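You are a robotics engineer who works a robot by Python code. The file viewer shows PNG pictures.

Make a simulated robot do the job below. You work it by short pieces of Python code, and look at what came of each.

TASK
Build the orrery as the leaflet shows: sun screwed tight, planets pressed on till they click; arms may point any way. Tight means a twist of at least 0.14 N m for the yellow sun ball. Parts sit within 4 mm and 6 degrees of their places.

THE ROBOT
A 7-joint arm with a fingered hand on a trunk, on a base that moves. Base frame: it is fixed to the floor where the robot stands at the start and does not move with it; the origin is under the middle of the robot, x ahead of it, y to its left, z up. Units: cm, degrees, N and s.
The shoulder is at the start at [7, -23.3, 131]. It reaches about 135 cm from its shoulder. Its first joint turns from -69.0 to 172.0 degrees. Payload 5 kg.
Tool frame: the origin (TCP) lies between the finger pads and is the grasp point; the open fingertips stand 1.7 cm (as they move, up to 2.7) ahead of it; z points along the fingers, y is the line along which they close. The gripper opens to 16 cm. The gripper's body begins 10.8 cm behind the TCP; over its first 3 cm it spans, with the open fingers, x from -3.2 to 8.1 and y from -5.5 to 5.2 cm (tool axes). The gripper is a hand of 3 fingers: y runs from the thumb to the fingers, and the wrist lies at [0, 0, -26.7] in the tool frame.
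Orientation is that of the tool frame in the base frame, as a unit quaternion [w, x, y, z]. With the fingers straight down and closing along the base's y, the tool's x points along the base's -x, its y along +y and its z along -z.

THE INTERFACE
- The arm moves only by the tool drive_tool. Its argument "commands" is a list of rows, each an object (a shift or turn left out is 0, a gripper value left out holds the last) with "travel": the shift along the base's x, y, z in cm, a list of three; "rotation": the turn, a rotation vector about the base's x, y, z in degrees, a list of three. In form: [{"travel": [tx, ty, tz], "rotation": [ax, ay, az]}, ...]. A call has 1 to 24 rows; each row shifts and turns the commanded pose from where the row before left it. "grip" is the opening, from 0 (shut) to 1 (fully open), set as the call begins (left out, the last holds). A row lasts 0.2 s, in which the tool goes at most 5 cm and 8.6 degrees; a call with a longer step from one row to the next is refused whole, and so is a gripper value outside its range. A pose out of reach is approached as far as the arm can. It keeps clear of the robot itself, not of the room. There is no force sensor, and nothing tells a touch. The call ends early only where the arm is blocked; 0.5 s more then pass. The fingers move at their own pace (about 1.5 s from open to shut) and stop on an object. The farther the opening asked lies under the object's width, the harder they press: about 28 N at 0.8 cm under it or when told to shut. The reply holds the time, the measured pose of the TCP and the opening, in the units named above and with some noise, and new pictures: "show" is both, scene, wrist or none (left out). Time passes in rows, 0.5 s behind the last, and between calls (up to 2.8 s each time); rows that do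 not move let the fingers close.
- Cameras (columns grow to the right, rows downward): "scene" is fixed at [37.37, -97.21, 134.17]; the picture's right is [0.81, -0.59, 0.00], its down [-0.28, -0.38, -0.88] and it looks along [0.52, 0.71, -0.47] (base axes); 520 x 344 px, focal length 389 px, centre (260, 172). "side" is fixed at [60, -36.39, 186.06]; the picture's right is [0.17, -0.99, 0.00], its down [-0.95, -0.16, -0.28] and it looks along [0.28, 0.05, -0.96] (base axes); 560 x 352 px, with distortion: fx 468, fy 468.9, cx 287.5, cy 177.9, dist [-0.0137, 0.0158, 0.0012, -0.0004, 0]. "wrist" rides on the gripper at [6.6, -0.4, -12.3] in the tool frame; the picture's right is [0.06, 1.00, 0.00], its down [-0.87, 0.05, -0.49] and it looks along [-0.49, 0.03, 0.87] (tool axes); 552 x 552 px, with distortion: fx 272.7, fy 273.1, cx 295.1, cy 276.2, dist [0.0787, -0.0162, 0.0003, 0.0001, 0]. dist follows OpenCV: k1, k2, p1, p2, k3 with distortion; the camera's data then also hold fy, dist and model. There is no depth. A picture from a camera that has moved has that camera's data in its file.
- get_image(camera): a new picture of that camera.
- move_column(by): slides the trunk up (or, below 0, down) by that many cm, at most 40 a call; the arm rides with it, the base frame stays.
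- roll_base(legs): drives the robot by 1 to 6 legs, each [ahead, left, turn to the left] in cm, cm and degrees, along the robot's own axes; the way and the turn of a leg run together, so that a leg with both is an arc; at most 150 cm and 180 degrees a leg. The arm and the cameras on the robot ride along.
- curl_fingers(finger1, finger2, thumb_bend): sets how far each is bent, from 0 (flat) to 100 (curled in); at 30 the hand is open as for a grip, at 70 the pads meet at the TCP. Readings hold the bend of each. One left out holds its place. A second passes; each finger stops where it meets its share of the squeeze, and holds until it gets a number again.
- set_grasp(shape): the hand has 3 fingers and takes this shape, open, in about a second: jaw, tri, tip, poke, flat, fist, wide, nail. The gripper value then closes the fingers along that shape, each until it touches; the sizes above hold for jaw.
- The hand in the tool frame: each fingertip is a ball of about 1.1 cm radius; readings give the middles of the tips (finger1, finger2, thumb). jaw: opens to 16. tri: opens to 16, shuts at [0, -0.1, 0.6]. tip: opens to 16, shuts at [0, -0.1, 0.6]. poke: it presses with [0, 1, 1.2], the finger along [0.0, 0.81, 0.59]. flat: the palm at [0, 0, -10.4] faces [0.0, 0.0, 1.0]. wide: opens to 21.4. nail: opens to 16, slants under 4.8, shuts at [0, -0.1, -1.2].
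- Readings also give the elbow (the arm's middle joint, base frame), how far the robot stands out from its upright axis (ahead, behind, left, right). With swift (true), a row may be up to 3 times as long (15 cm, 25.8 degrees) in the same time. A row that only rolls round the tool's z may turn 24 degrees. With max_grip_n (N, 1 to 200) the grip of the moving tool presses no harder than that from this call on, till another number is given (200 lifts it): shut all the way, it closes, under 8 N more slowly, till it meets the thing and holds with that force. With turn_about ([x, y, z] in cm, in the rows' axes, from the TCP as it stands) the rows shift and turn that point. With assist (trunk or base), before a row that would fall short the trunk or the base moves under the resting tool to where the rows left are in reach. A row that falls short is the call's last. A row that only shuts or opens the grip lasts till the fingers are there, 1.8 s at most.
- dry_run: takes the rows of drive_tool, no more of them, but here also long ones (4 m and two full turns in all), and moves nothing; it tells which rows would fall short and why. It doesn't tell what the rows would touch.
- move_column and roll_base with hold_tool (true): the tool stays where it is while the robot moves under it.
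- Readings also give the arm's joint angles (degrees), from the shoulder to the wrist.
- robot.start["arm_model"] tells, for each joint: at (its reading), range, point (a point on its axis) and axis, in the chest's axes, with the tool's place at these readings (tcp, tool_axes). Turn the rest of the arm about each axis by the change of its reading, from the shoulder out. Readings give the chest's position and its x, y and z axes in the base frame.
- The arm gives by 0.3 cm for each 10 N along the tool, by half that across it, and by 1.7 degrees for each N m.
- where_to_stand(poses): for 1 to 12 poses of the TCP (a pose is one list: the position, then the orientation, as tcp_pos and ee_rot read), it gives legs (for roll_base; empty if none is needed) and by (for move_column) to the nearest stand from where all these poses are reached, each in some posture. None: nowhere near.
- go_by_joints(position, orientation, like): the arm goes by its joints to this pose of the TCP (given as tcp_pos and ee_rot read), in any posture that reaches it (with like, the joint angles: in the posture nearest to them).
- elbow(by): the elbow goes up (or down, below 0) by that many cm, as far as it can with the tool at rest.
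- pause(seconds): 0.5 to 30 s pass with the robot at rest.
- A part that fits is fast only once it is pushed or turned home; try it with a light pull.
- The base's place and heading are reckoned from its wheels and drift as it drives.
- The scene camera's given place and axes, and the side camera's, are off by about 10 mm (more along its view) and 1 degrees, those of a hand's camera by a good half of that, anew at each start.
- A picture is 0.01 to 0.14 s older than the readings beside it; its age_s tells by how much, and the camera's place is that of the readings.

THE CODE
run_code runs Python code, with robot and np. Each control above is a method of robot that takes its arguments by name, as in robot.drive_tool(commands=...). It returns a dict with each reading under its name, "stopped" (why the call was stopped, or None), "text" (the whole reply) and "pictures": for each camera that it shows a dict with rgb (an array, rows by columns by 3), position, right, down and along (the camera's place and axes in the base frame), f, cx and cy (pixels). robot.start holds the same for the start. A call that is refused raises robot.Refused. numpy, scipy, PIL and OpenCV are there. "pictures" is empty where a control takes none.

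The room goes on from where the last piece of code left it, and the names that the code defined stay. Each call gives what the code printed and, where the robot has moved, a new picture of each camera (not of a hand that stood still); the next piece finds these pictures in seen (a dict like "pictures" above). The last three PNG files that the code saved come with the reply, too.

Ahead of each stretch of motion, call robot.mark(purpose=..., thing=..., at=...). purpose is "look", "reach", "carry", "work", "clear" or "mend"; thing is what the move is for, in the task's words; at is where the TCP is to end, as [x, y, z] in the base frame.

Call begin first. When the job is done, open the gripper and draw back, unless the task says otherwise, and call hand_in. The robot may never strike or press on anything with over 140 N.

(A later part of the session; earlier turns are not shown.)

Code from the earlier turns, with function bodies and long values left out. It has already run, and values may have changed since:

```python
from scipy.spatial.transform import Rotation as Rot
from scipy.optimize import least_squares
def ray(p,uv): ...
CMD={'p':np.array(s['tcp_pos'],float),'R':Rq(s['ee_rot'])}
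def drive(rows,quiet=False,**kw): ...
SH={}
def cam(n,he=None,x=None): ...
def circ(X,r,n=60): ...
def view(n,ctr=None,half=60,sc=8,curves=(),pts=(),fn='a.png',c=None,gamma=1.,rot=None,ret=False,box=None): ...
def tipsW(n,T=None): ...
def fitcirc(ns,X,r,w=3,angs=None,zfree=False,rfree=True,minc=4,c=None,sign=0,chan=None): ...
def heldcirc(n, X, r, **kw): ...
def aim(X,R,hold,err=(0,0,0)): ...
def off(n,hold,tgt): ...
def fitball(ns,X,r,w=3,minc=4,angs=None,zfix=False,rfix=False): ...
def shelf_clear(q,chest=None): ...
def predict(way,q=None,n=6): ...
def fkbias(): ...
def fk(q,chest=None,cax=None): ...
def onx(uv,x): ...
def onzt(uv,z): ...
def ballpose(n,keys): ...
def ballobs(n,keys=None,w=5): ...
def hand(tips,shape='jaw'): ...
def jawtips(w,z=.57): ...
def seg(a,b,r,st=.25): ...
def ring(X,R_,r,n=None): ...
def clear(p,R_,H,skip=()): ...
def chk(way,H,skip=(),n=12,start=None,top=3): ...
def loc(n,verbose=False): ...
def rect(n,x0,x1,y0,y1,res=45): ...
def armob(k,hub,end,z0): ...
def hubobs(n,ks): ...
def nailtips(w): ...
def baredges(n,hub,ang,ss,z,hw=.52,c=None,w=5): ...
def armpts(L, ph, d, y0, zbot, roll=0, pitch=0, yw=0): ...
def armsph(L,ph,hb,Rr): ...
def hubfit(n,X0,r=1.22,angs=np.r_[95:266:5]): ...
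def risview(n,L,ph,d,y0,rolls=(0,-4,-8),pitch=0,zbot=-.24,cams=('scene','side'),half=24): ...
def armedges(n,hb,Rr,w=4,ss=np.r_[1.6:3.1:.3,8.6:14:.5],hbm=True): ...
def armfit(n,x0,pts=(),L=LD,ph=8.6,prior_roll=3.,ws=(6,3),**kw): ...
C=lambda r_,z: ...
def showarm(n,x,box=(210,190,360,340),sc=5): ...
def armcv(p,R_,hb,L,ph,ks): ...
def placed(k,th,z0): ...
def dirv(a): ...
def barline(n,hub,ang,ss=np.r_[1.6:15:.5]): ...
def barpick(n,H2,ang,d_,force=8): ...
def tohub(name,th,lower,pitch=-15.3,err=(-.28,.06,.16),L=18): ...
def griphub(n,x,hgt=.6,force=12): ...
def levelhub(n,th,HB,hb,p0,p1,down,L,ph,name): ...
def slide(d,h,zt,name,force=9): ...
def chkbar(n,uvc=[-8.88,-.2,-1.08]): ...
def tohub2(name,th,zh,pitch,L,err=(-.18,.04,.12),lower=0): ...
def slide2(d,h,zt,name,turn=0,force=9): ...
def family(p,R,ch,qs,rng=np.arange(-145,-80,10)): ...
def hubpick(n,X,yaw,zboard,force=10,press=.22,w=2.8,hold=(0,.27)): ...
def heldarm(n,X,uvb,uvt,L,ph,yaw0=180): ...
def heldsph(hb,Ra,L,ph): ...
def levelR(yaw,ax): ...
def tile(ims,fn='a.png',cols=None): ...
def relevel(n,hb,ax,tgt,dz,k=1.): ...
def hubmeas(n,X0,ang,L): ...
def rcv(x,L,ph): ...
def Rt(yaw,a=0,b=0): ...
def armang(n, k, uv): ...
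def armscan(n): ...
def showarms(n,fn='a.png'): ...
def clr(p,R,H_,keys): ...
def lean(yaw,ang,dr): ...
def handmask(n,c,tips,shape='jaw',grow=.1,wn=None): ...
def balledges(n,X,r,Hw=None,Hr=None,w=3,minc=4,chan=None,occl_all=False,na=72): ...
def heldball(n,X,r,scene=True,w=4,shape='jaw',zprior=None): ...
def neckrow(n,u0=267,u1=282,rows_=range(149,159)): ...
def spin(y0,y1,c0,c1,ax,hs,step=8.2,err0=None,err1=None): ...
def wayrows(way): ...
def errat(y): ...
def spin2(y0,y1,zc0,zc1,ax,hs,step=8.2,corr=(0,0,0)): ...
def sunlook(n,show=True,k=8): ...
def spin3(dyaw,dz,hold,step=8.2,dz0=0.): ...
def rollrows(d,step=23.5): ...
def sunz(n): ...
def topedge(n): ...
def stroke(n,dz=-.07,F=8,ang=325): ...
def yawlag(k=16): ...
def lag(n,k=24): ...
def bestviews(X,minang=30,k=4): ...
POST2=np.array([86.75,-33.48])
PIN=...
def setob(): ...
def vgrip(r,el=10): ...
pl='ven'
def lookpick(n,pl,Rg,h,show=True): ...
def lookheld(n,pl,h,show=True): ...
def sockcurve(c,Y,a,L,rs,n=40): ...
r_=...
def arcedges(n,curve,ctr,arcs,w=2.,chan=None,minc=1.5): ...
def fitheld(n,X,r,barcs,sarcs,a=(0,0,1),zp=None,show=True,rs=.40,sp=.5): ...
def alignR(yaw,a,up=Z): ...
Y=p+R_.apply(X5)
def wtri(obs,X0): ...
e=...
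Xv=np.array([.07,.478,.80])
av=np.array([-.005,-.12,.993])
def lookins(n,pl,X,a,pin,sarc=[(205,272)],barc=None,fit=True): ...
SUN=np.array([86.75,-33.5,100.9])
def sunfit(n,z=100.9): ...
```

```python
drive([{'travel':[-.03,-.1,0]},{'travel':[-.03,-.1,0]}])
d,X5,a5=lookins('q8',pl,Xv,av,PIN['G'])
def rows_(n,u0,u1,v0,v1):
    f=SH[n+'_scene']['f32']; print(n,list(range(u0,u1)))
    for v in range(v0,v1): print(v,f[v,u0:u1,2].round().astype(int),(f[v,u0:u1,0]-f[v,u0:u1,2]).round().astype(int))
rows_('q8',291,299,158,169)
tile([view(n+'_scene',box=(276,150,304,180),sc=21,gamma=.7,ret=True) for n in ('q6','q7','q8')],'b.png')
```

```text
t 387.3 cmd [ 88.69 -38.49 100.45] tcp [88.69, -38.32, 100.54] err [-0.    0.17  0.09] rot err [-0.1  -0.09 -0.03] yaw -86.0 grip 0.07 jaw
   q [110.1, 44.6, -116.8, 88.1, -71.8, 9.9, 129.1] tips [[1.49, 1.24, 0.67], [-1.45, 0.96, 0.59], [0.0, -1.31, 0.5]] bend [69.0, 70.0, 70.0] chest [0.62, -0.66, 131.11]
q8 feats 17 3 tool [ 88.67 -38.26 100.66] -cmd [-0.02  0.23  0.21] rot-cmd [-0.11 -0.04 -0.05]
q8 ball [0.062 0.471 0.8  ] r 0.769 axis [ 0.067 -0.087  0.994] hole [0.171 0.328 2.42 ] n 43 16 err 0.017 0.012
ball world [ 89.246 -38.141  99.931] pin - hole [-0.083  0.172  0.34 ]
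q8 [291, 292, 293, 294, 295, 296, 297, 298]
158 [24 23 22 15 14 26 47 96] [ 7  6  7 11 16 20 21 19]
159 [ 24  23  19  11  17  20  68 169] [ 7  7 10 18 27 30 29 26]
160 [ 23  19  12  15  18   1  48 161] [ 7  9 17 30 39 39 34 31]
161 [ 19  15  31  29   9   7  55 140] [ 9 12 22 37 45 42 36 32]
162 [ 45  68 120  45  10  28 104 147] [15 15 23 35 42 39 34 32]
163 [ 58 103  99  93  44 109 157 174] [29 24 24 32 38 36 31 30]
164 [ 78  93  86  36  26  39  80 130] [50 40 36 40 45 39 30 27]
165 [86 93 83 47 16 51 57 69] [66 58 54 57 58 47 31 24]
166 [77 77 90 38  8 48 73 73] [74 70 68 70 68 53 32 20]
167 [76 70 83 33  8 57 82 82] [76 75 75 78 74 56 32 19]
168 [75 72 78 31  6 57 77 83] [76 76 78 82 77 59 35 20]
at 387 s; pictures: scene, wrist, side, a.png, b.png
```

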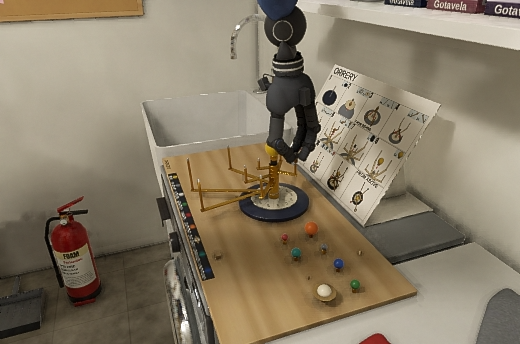

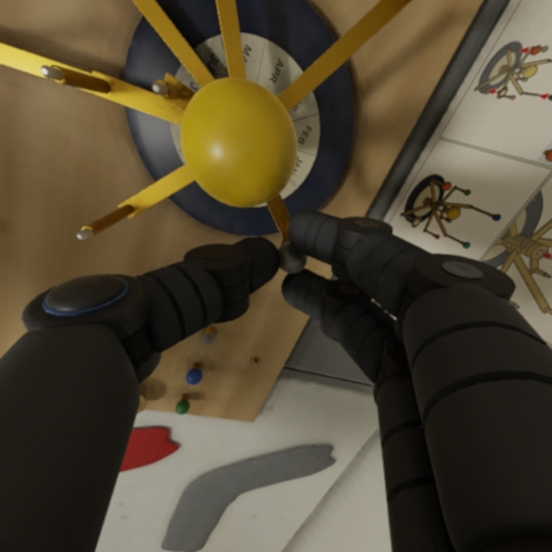

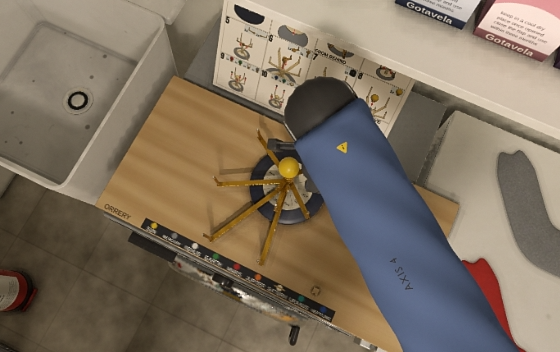

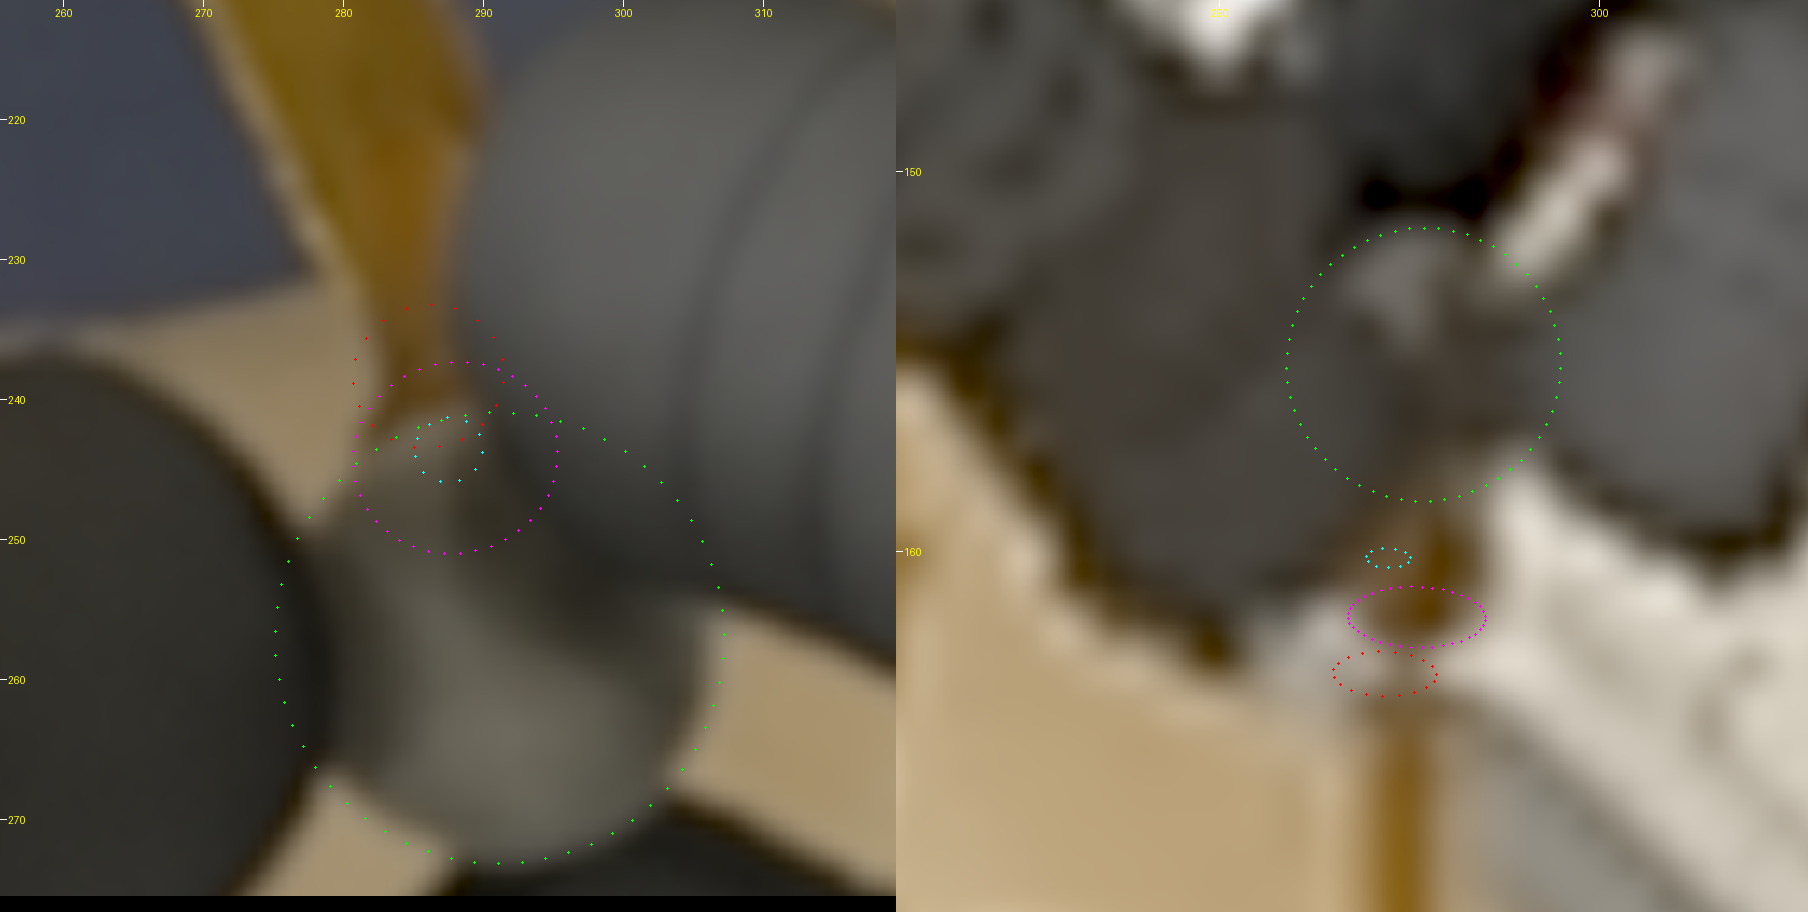

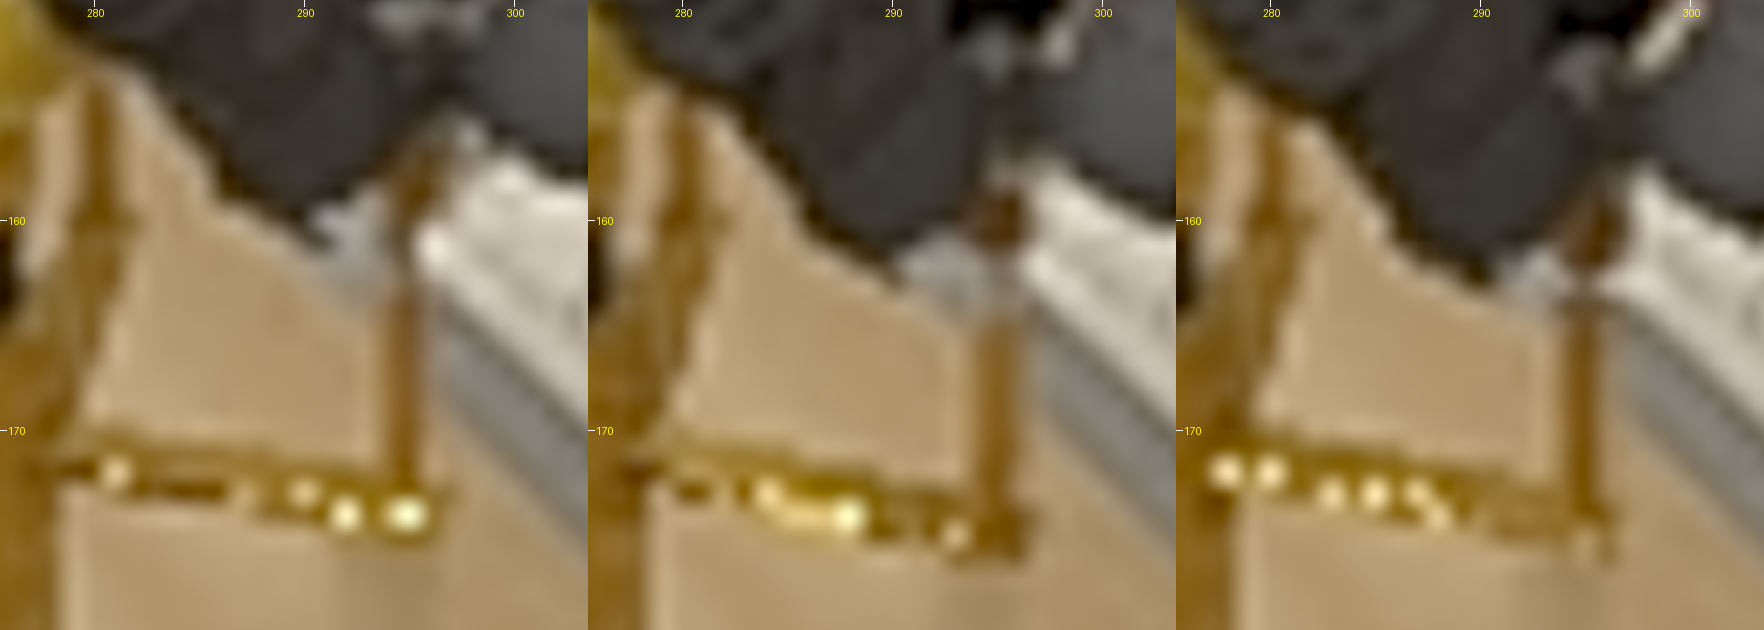

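```python
robot.mark(purpose='work',thing='Venus (white planet)',at=[float(x) for x in CMD['p']+[0,0,-.85]])
drive([{'travel':[0,0,-.25]},{'travel':[0,-.02,-.3]},{'travel':[0,-.05,-.3]}])
d,X5,a5=lookins('q9',pl,Xv,av,PIN['G'])
rows_('q9',291,299,160,171)
tile([view(n+'_scene',box=(276,150,304,180),sc=21,gamma=.7,ret=True) for n in ('q7','q8','q9')],'b.png')
```

```text
t 388.4 cmd [ 88.69 -38.56  99.6 ] tcp [88.65, -38.3, 99.77] err [-0.04  0.26  0.17] rot err [-0.1  -0.09 -0.03] yaw -86.0 grip 0.08 jaw
   q [110.6, 44.5, -118.1, 88.4, -70.7, 10.1, 129.4] tips [[1.49, 1.24, 0.67], [-1.45, 0.96, 0.59], [-0.07, -1.22, 0.54]] bend [69.0, 70.0, 70.0] chest [0.59, -0.61, 130.84]
q9 feats 16 3 tool [ 88.59 -38.34  99.87] -cmd [-0.1   0.22  0.27] rot-cmd [-0.25 -0.21 -0.11]
q9 ball [0.021 0.501 0.8  ] r 0.76 axis [-0.138 -0.226  0.964] hole [-0.204  0.132  2.372] n 43 14 err 0.014 0.009
ball world [ 89.162 -38.227  99.138] pin - hole [-0.004  0.262  1.133]
q9 [291, 292, 293, 294, 295, 296, 297, 298]
160 [27 25 25 21 17  9  8 20] [ 8  7  6  6  8 10 11  9]
161 [25 25 24 19 13 20 32 52] [ 8  8  7  9 13 18 19 16]
162 [ 26  25  23  15  19  34  46 159] [ 8  8  9 15 24 31 31 24]
163 [ 25  24  17   9  20  16  52 140] [10 11 15 27 41 47 42 32]
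164 [ 18  13  15  13  12  16  33 111] [15 19 28 42 56 59 48 35]
165 [16 21 71 24  1 19 42 66] [29 37 46 56 65 61 46 31]
166 [ 92 120 113  49   9  37  83  78] [47 58 64 68 69 59 39 24]
167 [ 13  96  98  42   8  40  99 100] [61 70 74 76 73 57 35 21]
168 [89 84 86 34  6 46 89 93] [72 75 78 79 75 59 36 21]
169 [77 78 84 29  2 46 82 79] [76 77 79 80 77 63 43 27]
170 [77 76 85 26  1 48 78 74] [77 77 79 82 79 69 54 38]
at 388 s; pictures: scene, wrist, side, a.png, b.png
```

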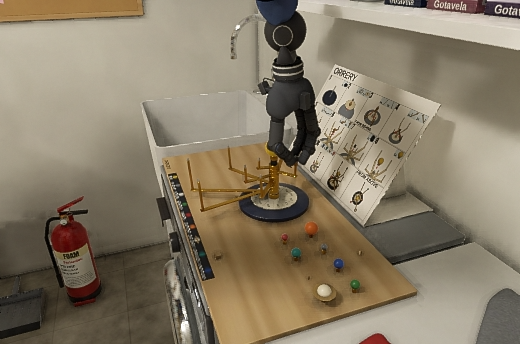

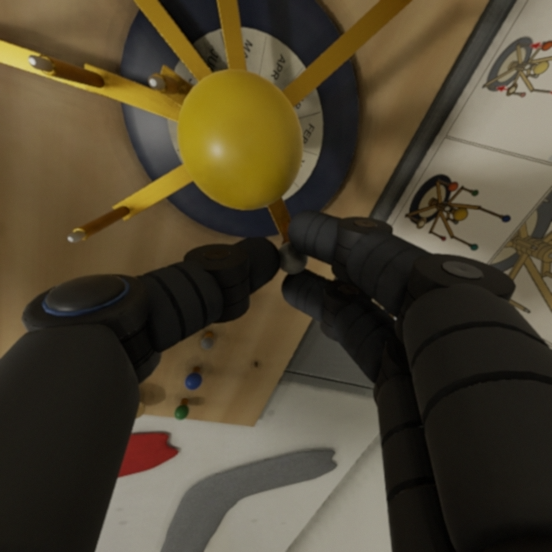

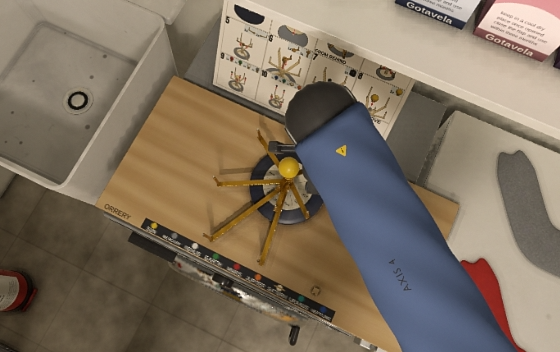

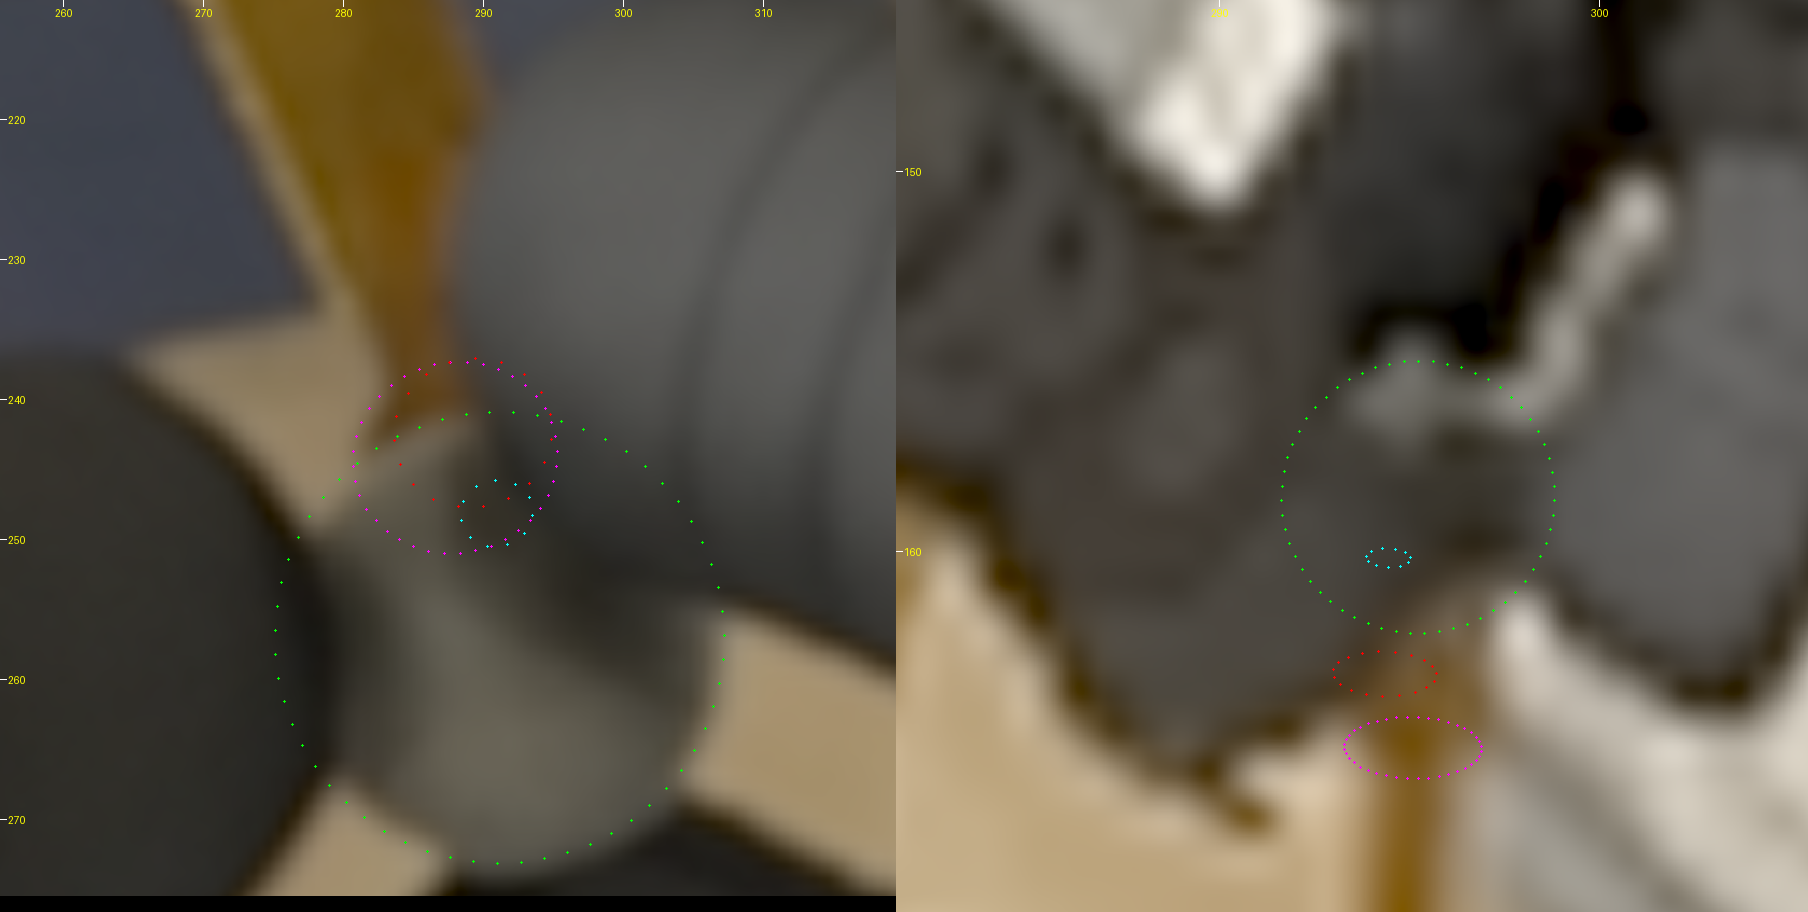

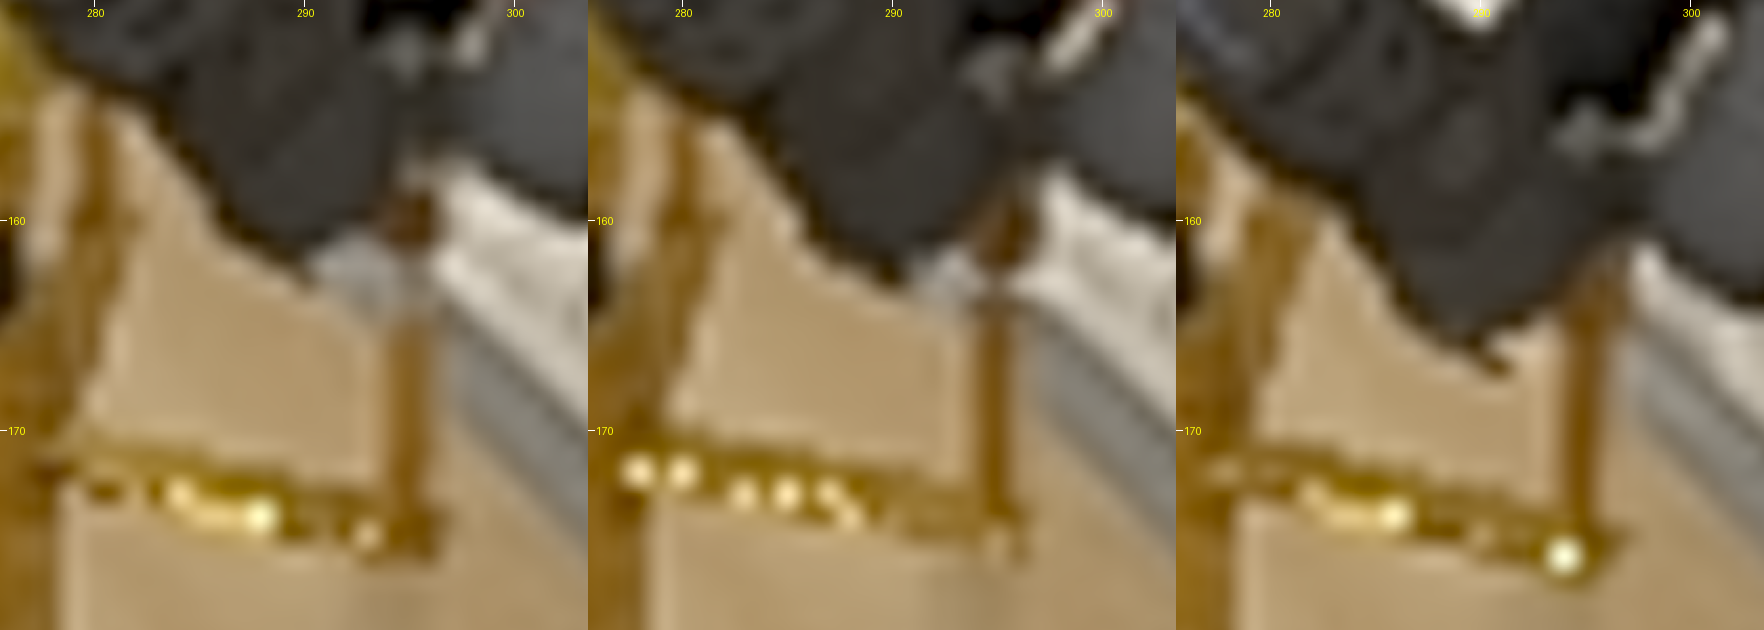

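```python
drive([{'travel':[0,-.02,-.15]},{'travel':[0,-.02,-.15]}])
d,X5,a5=lookins('q10',pl,Xv,av,PIN['G']); print(sunfit('q10'))
rows_('q10',291,299,160,171)
tile([view(n+'_scene',box=(276,150,304,180),sc=21,gamma=.7,ret=True) for n in ('q8','q9','q10')],'b.png')
```

```text
t 389.0 cmd [ 88.69 -38.6   99.3 ] tcp [88.62, -38.36, 99.65] err [-0.07  0.24  0.35] rot err [-0.01 -0.17 -0.1 ] yaw -86.1 grip 0.15 jaw
   q [110.4, 44.4, -118.1, 88.2, -70.6, 10.1, 129.3] tips [[1.47, 1.2, 0.73], [-1.45, 0.96, 0.59], [-0.07, -1.22, 0.54]] bend [69.0, 70.0, 70.0] chest [0.56, -0.58, 130.84]
q10 feats 16 3 tool [ 88.66 -38.37  99.79] -cmd [-0.04  0.23  0.49] rot-cmd [-0.18 -0.22 -0.03]
q10 ball [0.015 0.515 0.8  ] r 0.767 axis [-0.126 -0.254  0.959] hole [-0.191  0.101  2.363] n 43 16 err 0.013 0.026
ball world [ 89.231 -38.252  99.057] pin - hole [-0.073  0.285  1.213]
(array([ 86.734, -33.521, 100.9  ]), np.float64(2.002749819859679), 69)
q10 [291, 292, 293, 294, 295, 296, 297, 298]
160 [21 26 24 22 18 13  9 15] [ 8  7  7  6  8 11 11  9]
161 [25 25 24 21 13 21 25 50] [ 8  8  7  8 12 18 19 16]
162 [ 25  25  24  18  12  49  52 157] [ 8  8  9 12 21 30 31 25]
163 [ 24  24  20  11   7  24  30 140] [ 9 10 13 22 35 45 42 32]
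164 [ 19  14  16  12  18  17  26 113] [14 17 24 36 51 56 47 34]
165 [12 18 66 35  6 17 34 69] [26 33 41 51 61 60 45 30]
166 [ 66 101 113  78  12  35  86  81] [45 53 59 63 66 58 39 25]
167 [ 17  78  97  69   9  41 100 102] [62 67 71 72 71 58 36 21]
168 [84 83 87 43  5 44 91 96] [73 75 77 79 76 61 37 22]
169 [77 78 83 39  4 45 82 81] [77 78 80 83 81 67 44 27]
170 [76 76 81 38  2 43 79 75] [77 78 80 84 84 74 56 39]
at 389 s; pictures: scene, wrist, side, a.png, b.png
```

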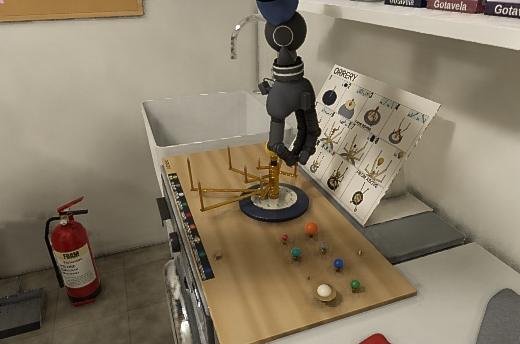

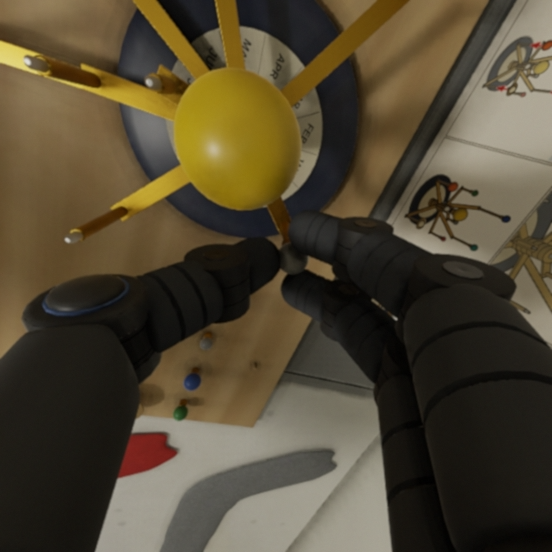

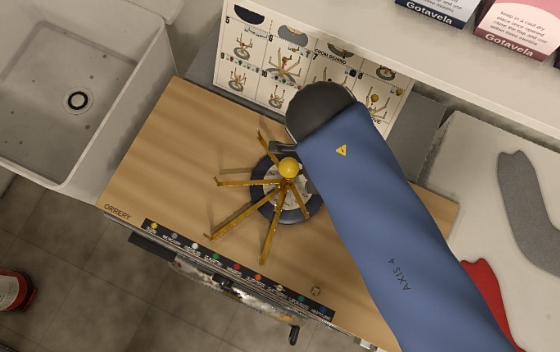

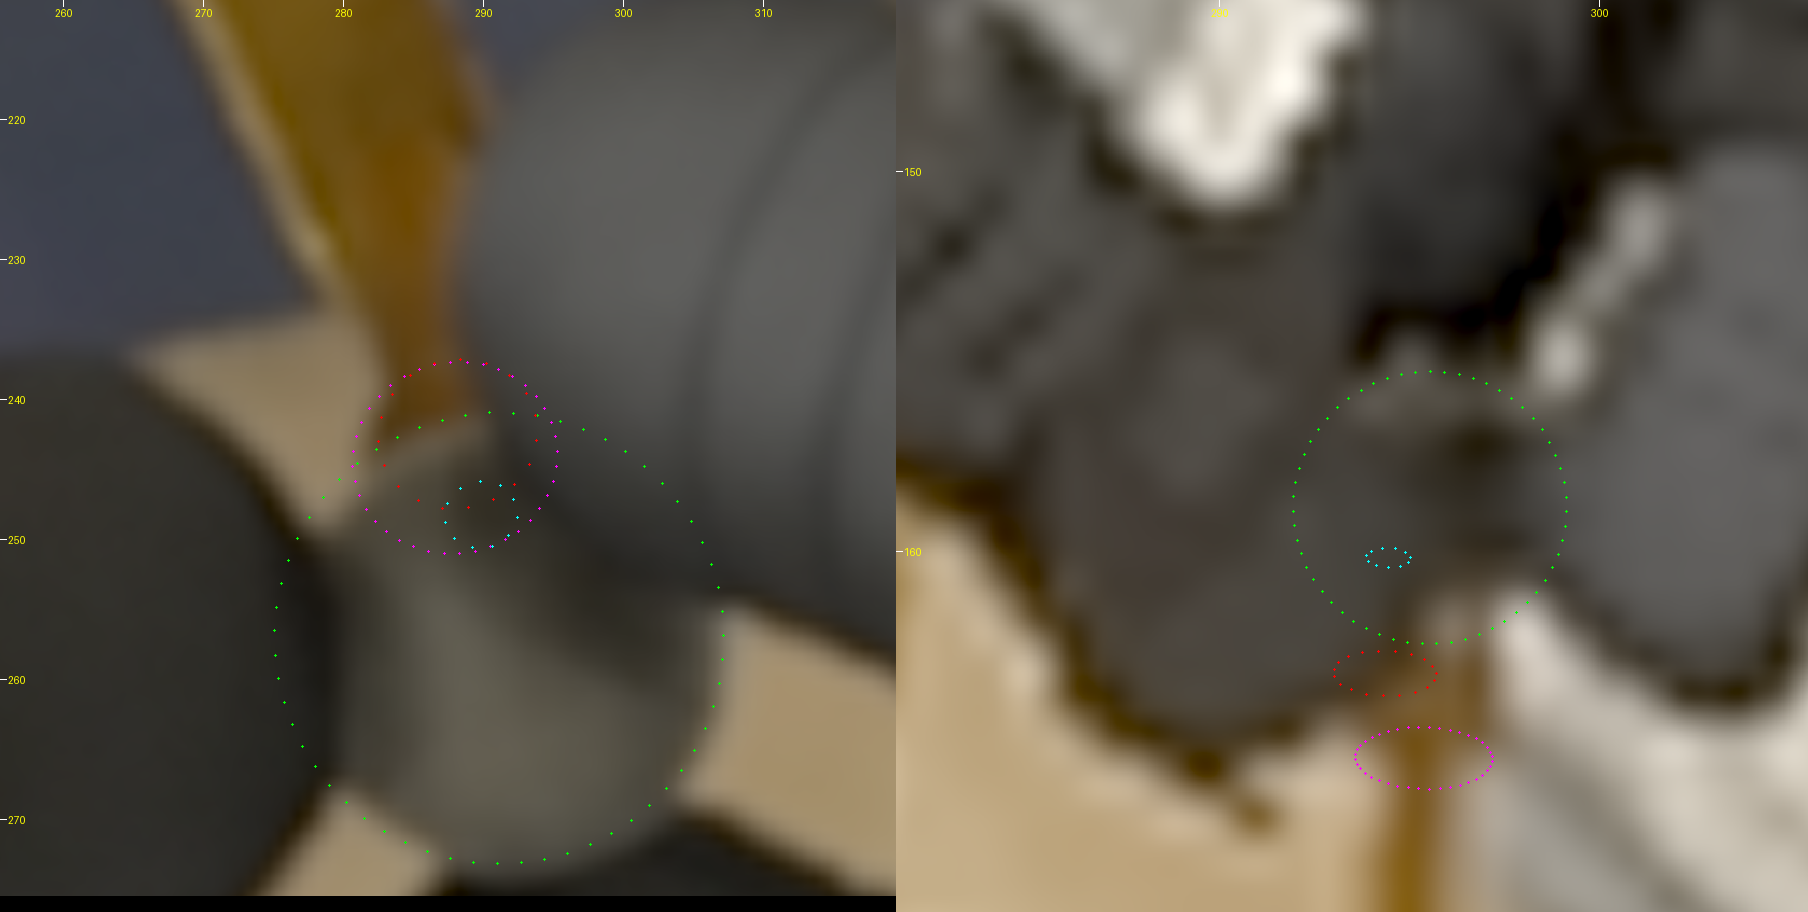

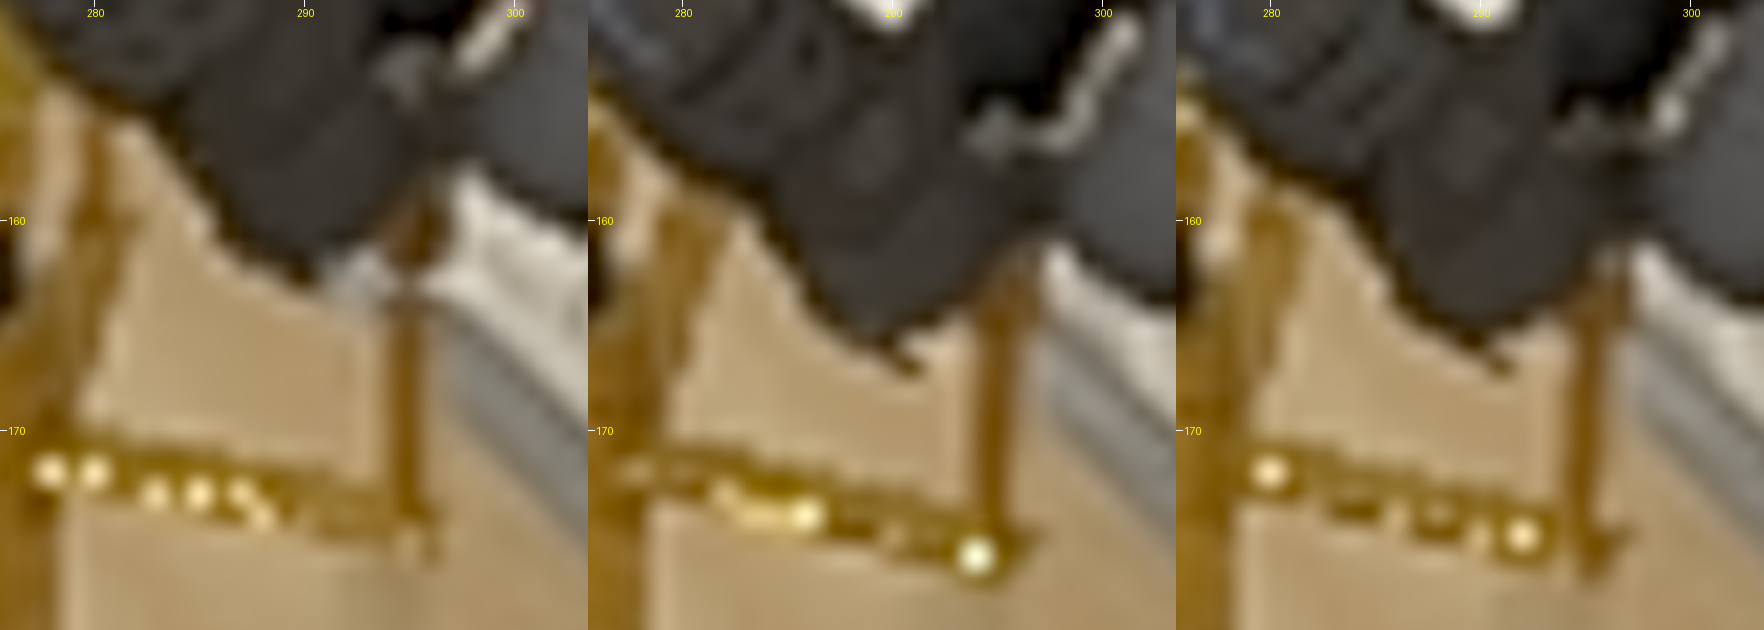

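```python
drive([{'travel':[0,0,.25]},{'travel':[-.03,.16,.35]},{'travel':[-.03,.16,.35]}])
d,X5,a5=lookins('q11',pl,Xv,av,PIN['G']); print(sunfit('q11'))
rows_('q11',291,299,157,168)
tile([view(n+'_scene',box=(276,150,304,180),sc=21,gamma=.7,ret=True) for n in ('q6','q10','q11')],'b.png')
```

```text
t 389.9 cmd [ 88.63 -38.28 100.25] tcp [88.57, -38.06, 100.42] err [-0.06  0.22  0.17] rot err [-0.1  -0.09 -0.03] yaw -86.0 grip 0.13 jaw
   q [110.8, 44.3, -117.8, 88.4, -71.2, 10.3, 129.5] tips [[1.47, 1.2, 0.73], [-1.45, 0.96, 0.59], [-0.07, -1.22, 0.54]] bend [69.0, 70.0, 70.0] chest [0.62, -0.59, 130.83]
q11 feats 16 3 tool [ 88.62 -38.07 100.46] -cmd [-0.01  0.21  0.21] rot-cmd [-0.16 -0.09 -0.07]
q11 ball [0.059 0.495 0.8  ] r 0.761 axis [-0.12  -0.105  0.987] hole [-0.136  0.325  2.409] n 43 17 err 0.014 0.002
ball world [ 89.191 -37.951  99.731] pin - hole [-0.029 -0.017  0.54 ]
(array([ 86.758, -33.523, 100.9  ]), np.float64(2.0036479943472596), 66)
q11 [291, 292, 293, 294, 295, 296, 297, 298]
157 [24 24 20 16  7  1 16 33] [7 6 5 6 8 9 7 4]
158 [23 23 20 14 12  8 35 21] [ 7  6  7  9 12 15 13  9]
159 [ 24  23  19  11  30  49 141  45] [ 7  7  9 14 20 23 22 17]
160 [ 24  22  14  12  20  30 157 156] [ 7  9 15 24 29 30 29 25]
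161 [ 22  16  10  20   9  29 165 154] [10 14 24 37 40 37 32 30]
162 [ 17  23  33  13   4  32 164 154] [16 21 33 46 49 42 34 32]
163 [ 72 111  74  10   8  31 140 168] [29 31 39 52 55 45 35 31]
164 [ 95  94  89  38  18  43  74 135] [47 45 47 57 59 46 32 28]
165 [91 93 83 29 15 48 59 71] [65 60 59 64 62 45 28 23]
166 [77 81 96 24 11 60 83 78] [74 71 70 71 64 45 27 20]
167 [77 74 86 22 14 66 93 95] [76 75 76 76 67 47 27 19]
at 390 s; pictures: scene, wrist, side, a.png, b.png
```

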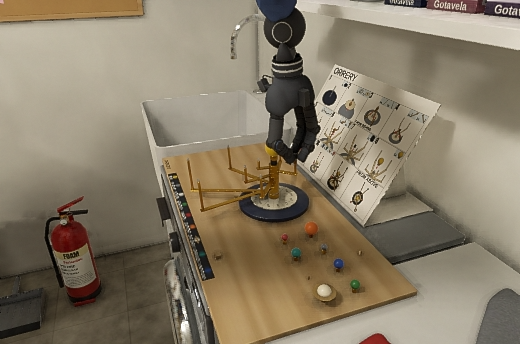

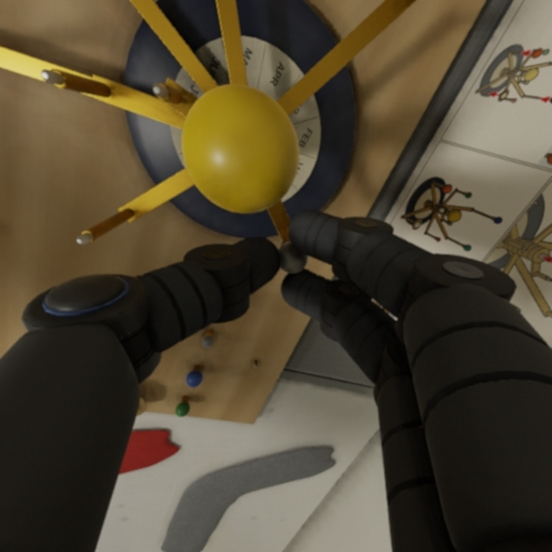

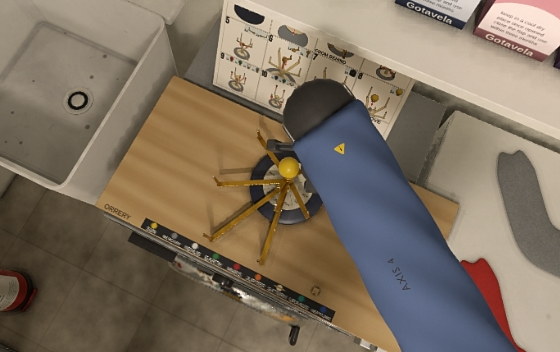

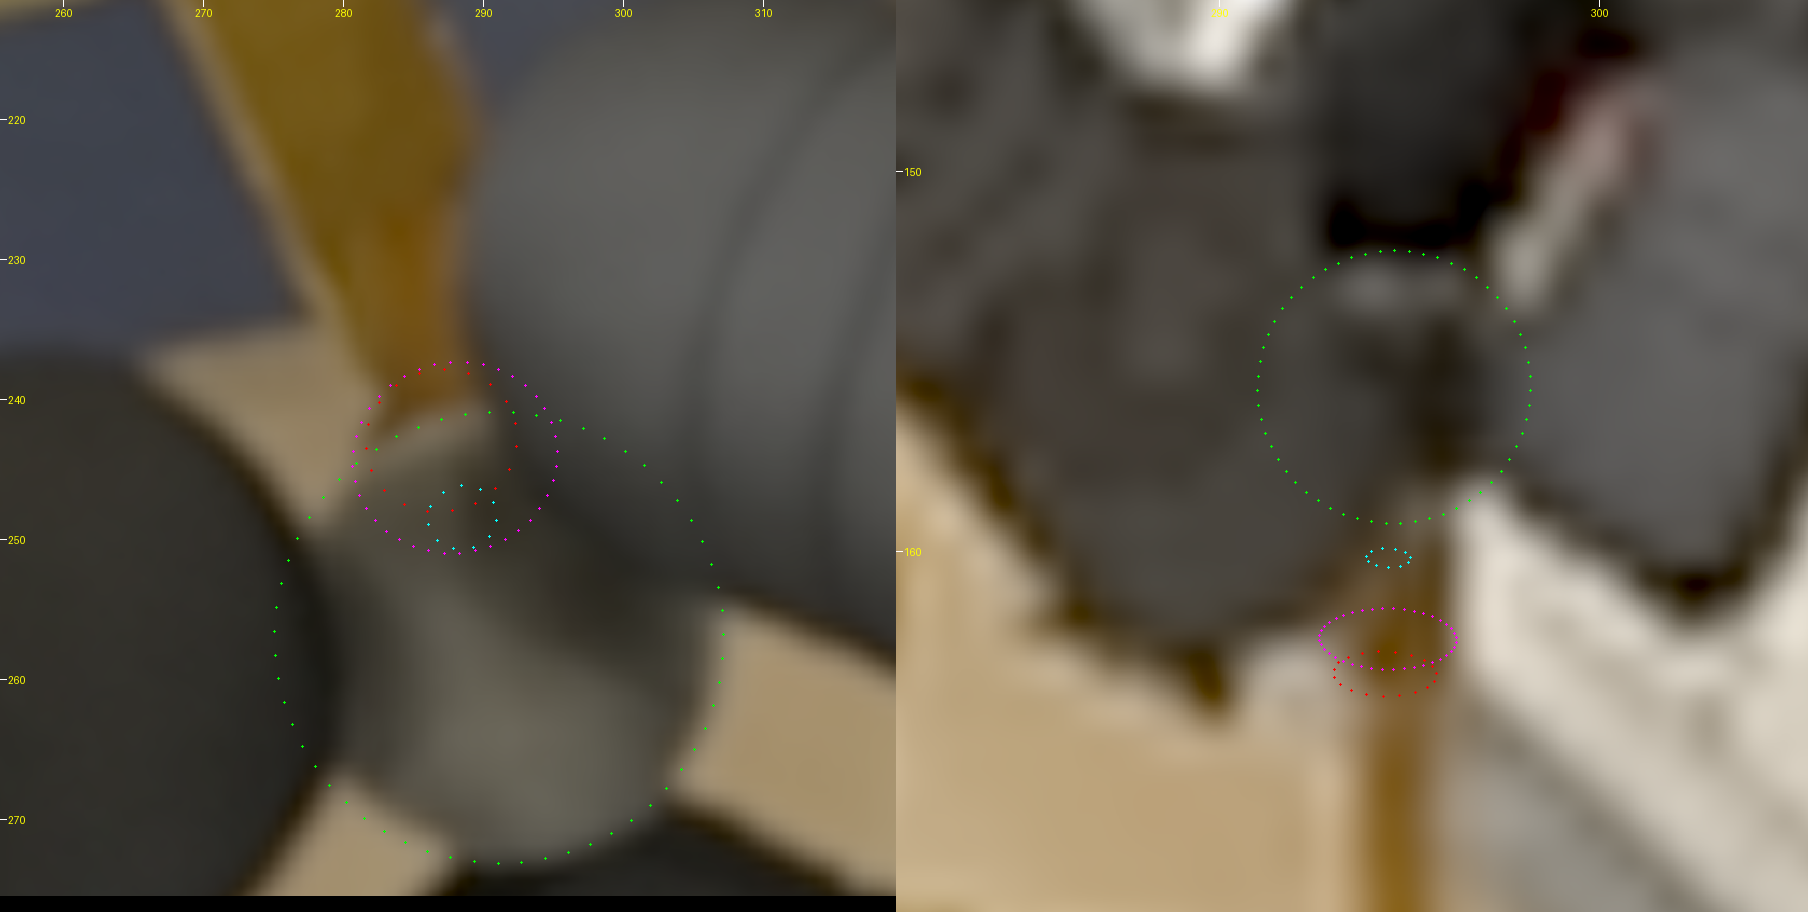

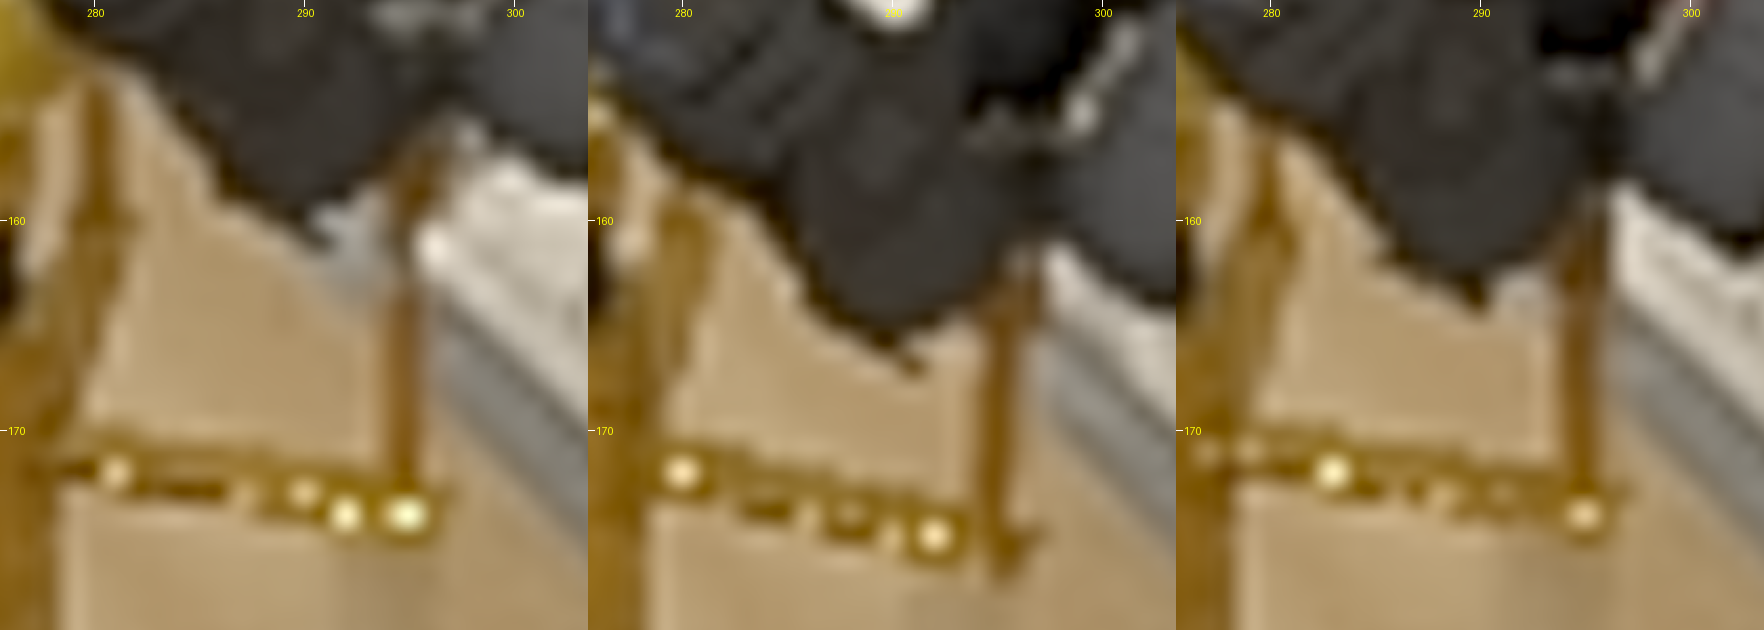

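```python
drive([{'travel':[-.02,.06,.22]}])
d,X5,a5=lookins('q12',pl,Xv,av,PIN['G']); print(sunfit('q12'))
rows_('q12',291,299,157,168)
tile([view(n+'_scene',box=(276,150,304,180),sc=21,gamma=.7,ret=True) for n in ('q6','q11','q12')],'b.png')
```

```text
t 390.4 cmd [ 88.61 -38.22 100.47] tcp [88.59, -38.02, 100.59] err [-0.02  0.2   0.12] rot err [-0.19  0.15 -0.03] yaw -86.0 grip 0.1 jaw
   q [110.9, 44.3, -117.7, 88.5, -71.4, 10.3, 129.6] tips [[1.47, 1.2, 0.73], [-1.45, 0.96, 0.59], [-0.01, -1.26, 0.46]] bend [69.0, 70.0, 70.0] chest [0.64, -0.6, 130.83]
q12 feats 16 3 tool [ 88.54 -38.05 100.55] -cmd [-0.08  0.17  0.08] rot-cmd [-0.19 -0.12 -0.02]
q12 ball [0.085 0.485 0.8  ] r 0.765 axis [-0.158 -0.228  0.961] hole [-0.173  0.113  2.366] n 43 14 err 0.015 0.015
ball world [ 89.108 -37.933  99.819] pin - hole [ 0.053 -0.034  0.452]
(array([ 86.73 , -33.532, 100.9  ]), np.float64(2.001076582459561), 66)
q12 [291, 292, 293, 294, 295, 296, 297, 298]
157 [28 27 22 15 14 10 27 38] [ 6  6  6  8 11 11  8  5]
158 [26 26 20 16 29 46 64 32] [ 6  6  8 13 17 19 16 11]
159 [ 27  25  17  23  59  68 203  94] [ 6  8 13 22 28 28 24 18]
160 [ 26  20  12  21  13  32 174 170] [ 8 12 23 36 40 36 30 25]
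161 [ 18  21  20  16   8  34 178 145] [11 18 34 50 52 42 33 30]
162 [ 29  83  38   8  20  37 170 147] [20 25 41 57 58 45 34 31]
163 [116  93  78  24  26  68 135 157] [34 34 44 59 59 44 32 30]
164 [103  83  68  34  25  72  81 127] [52 48 51 61 59 42 28 26]
165 [88 90 72 30 23 66 63 71] [67 62 62 67 61 40 25 22]
166 [74 78 80 25 23 71 97 81] [74 71 71 73 63 41 23 18]
167 [73 72 75 23 22 68 87 84] [76 74 76 77 66 42 23 17]
at 390 s; pictures: scene, wrist, side, a.png, b.png
```

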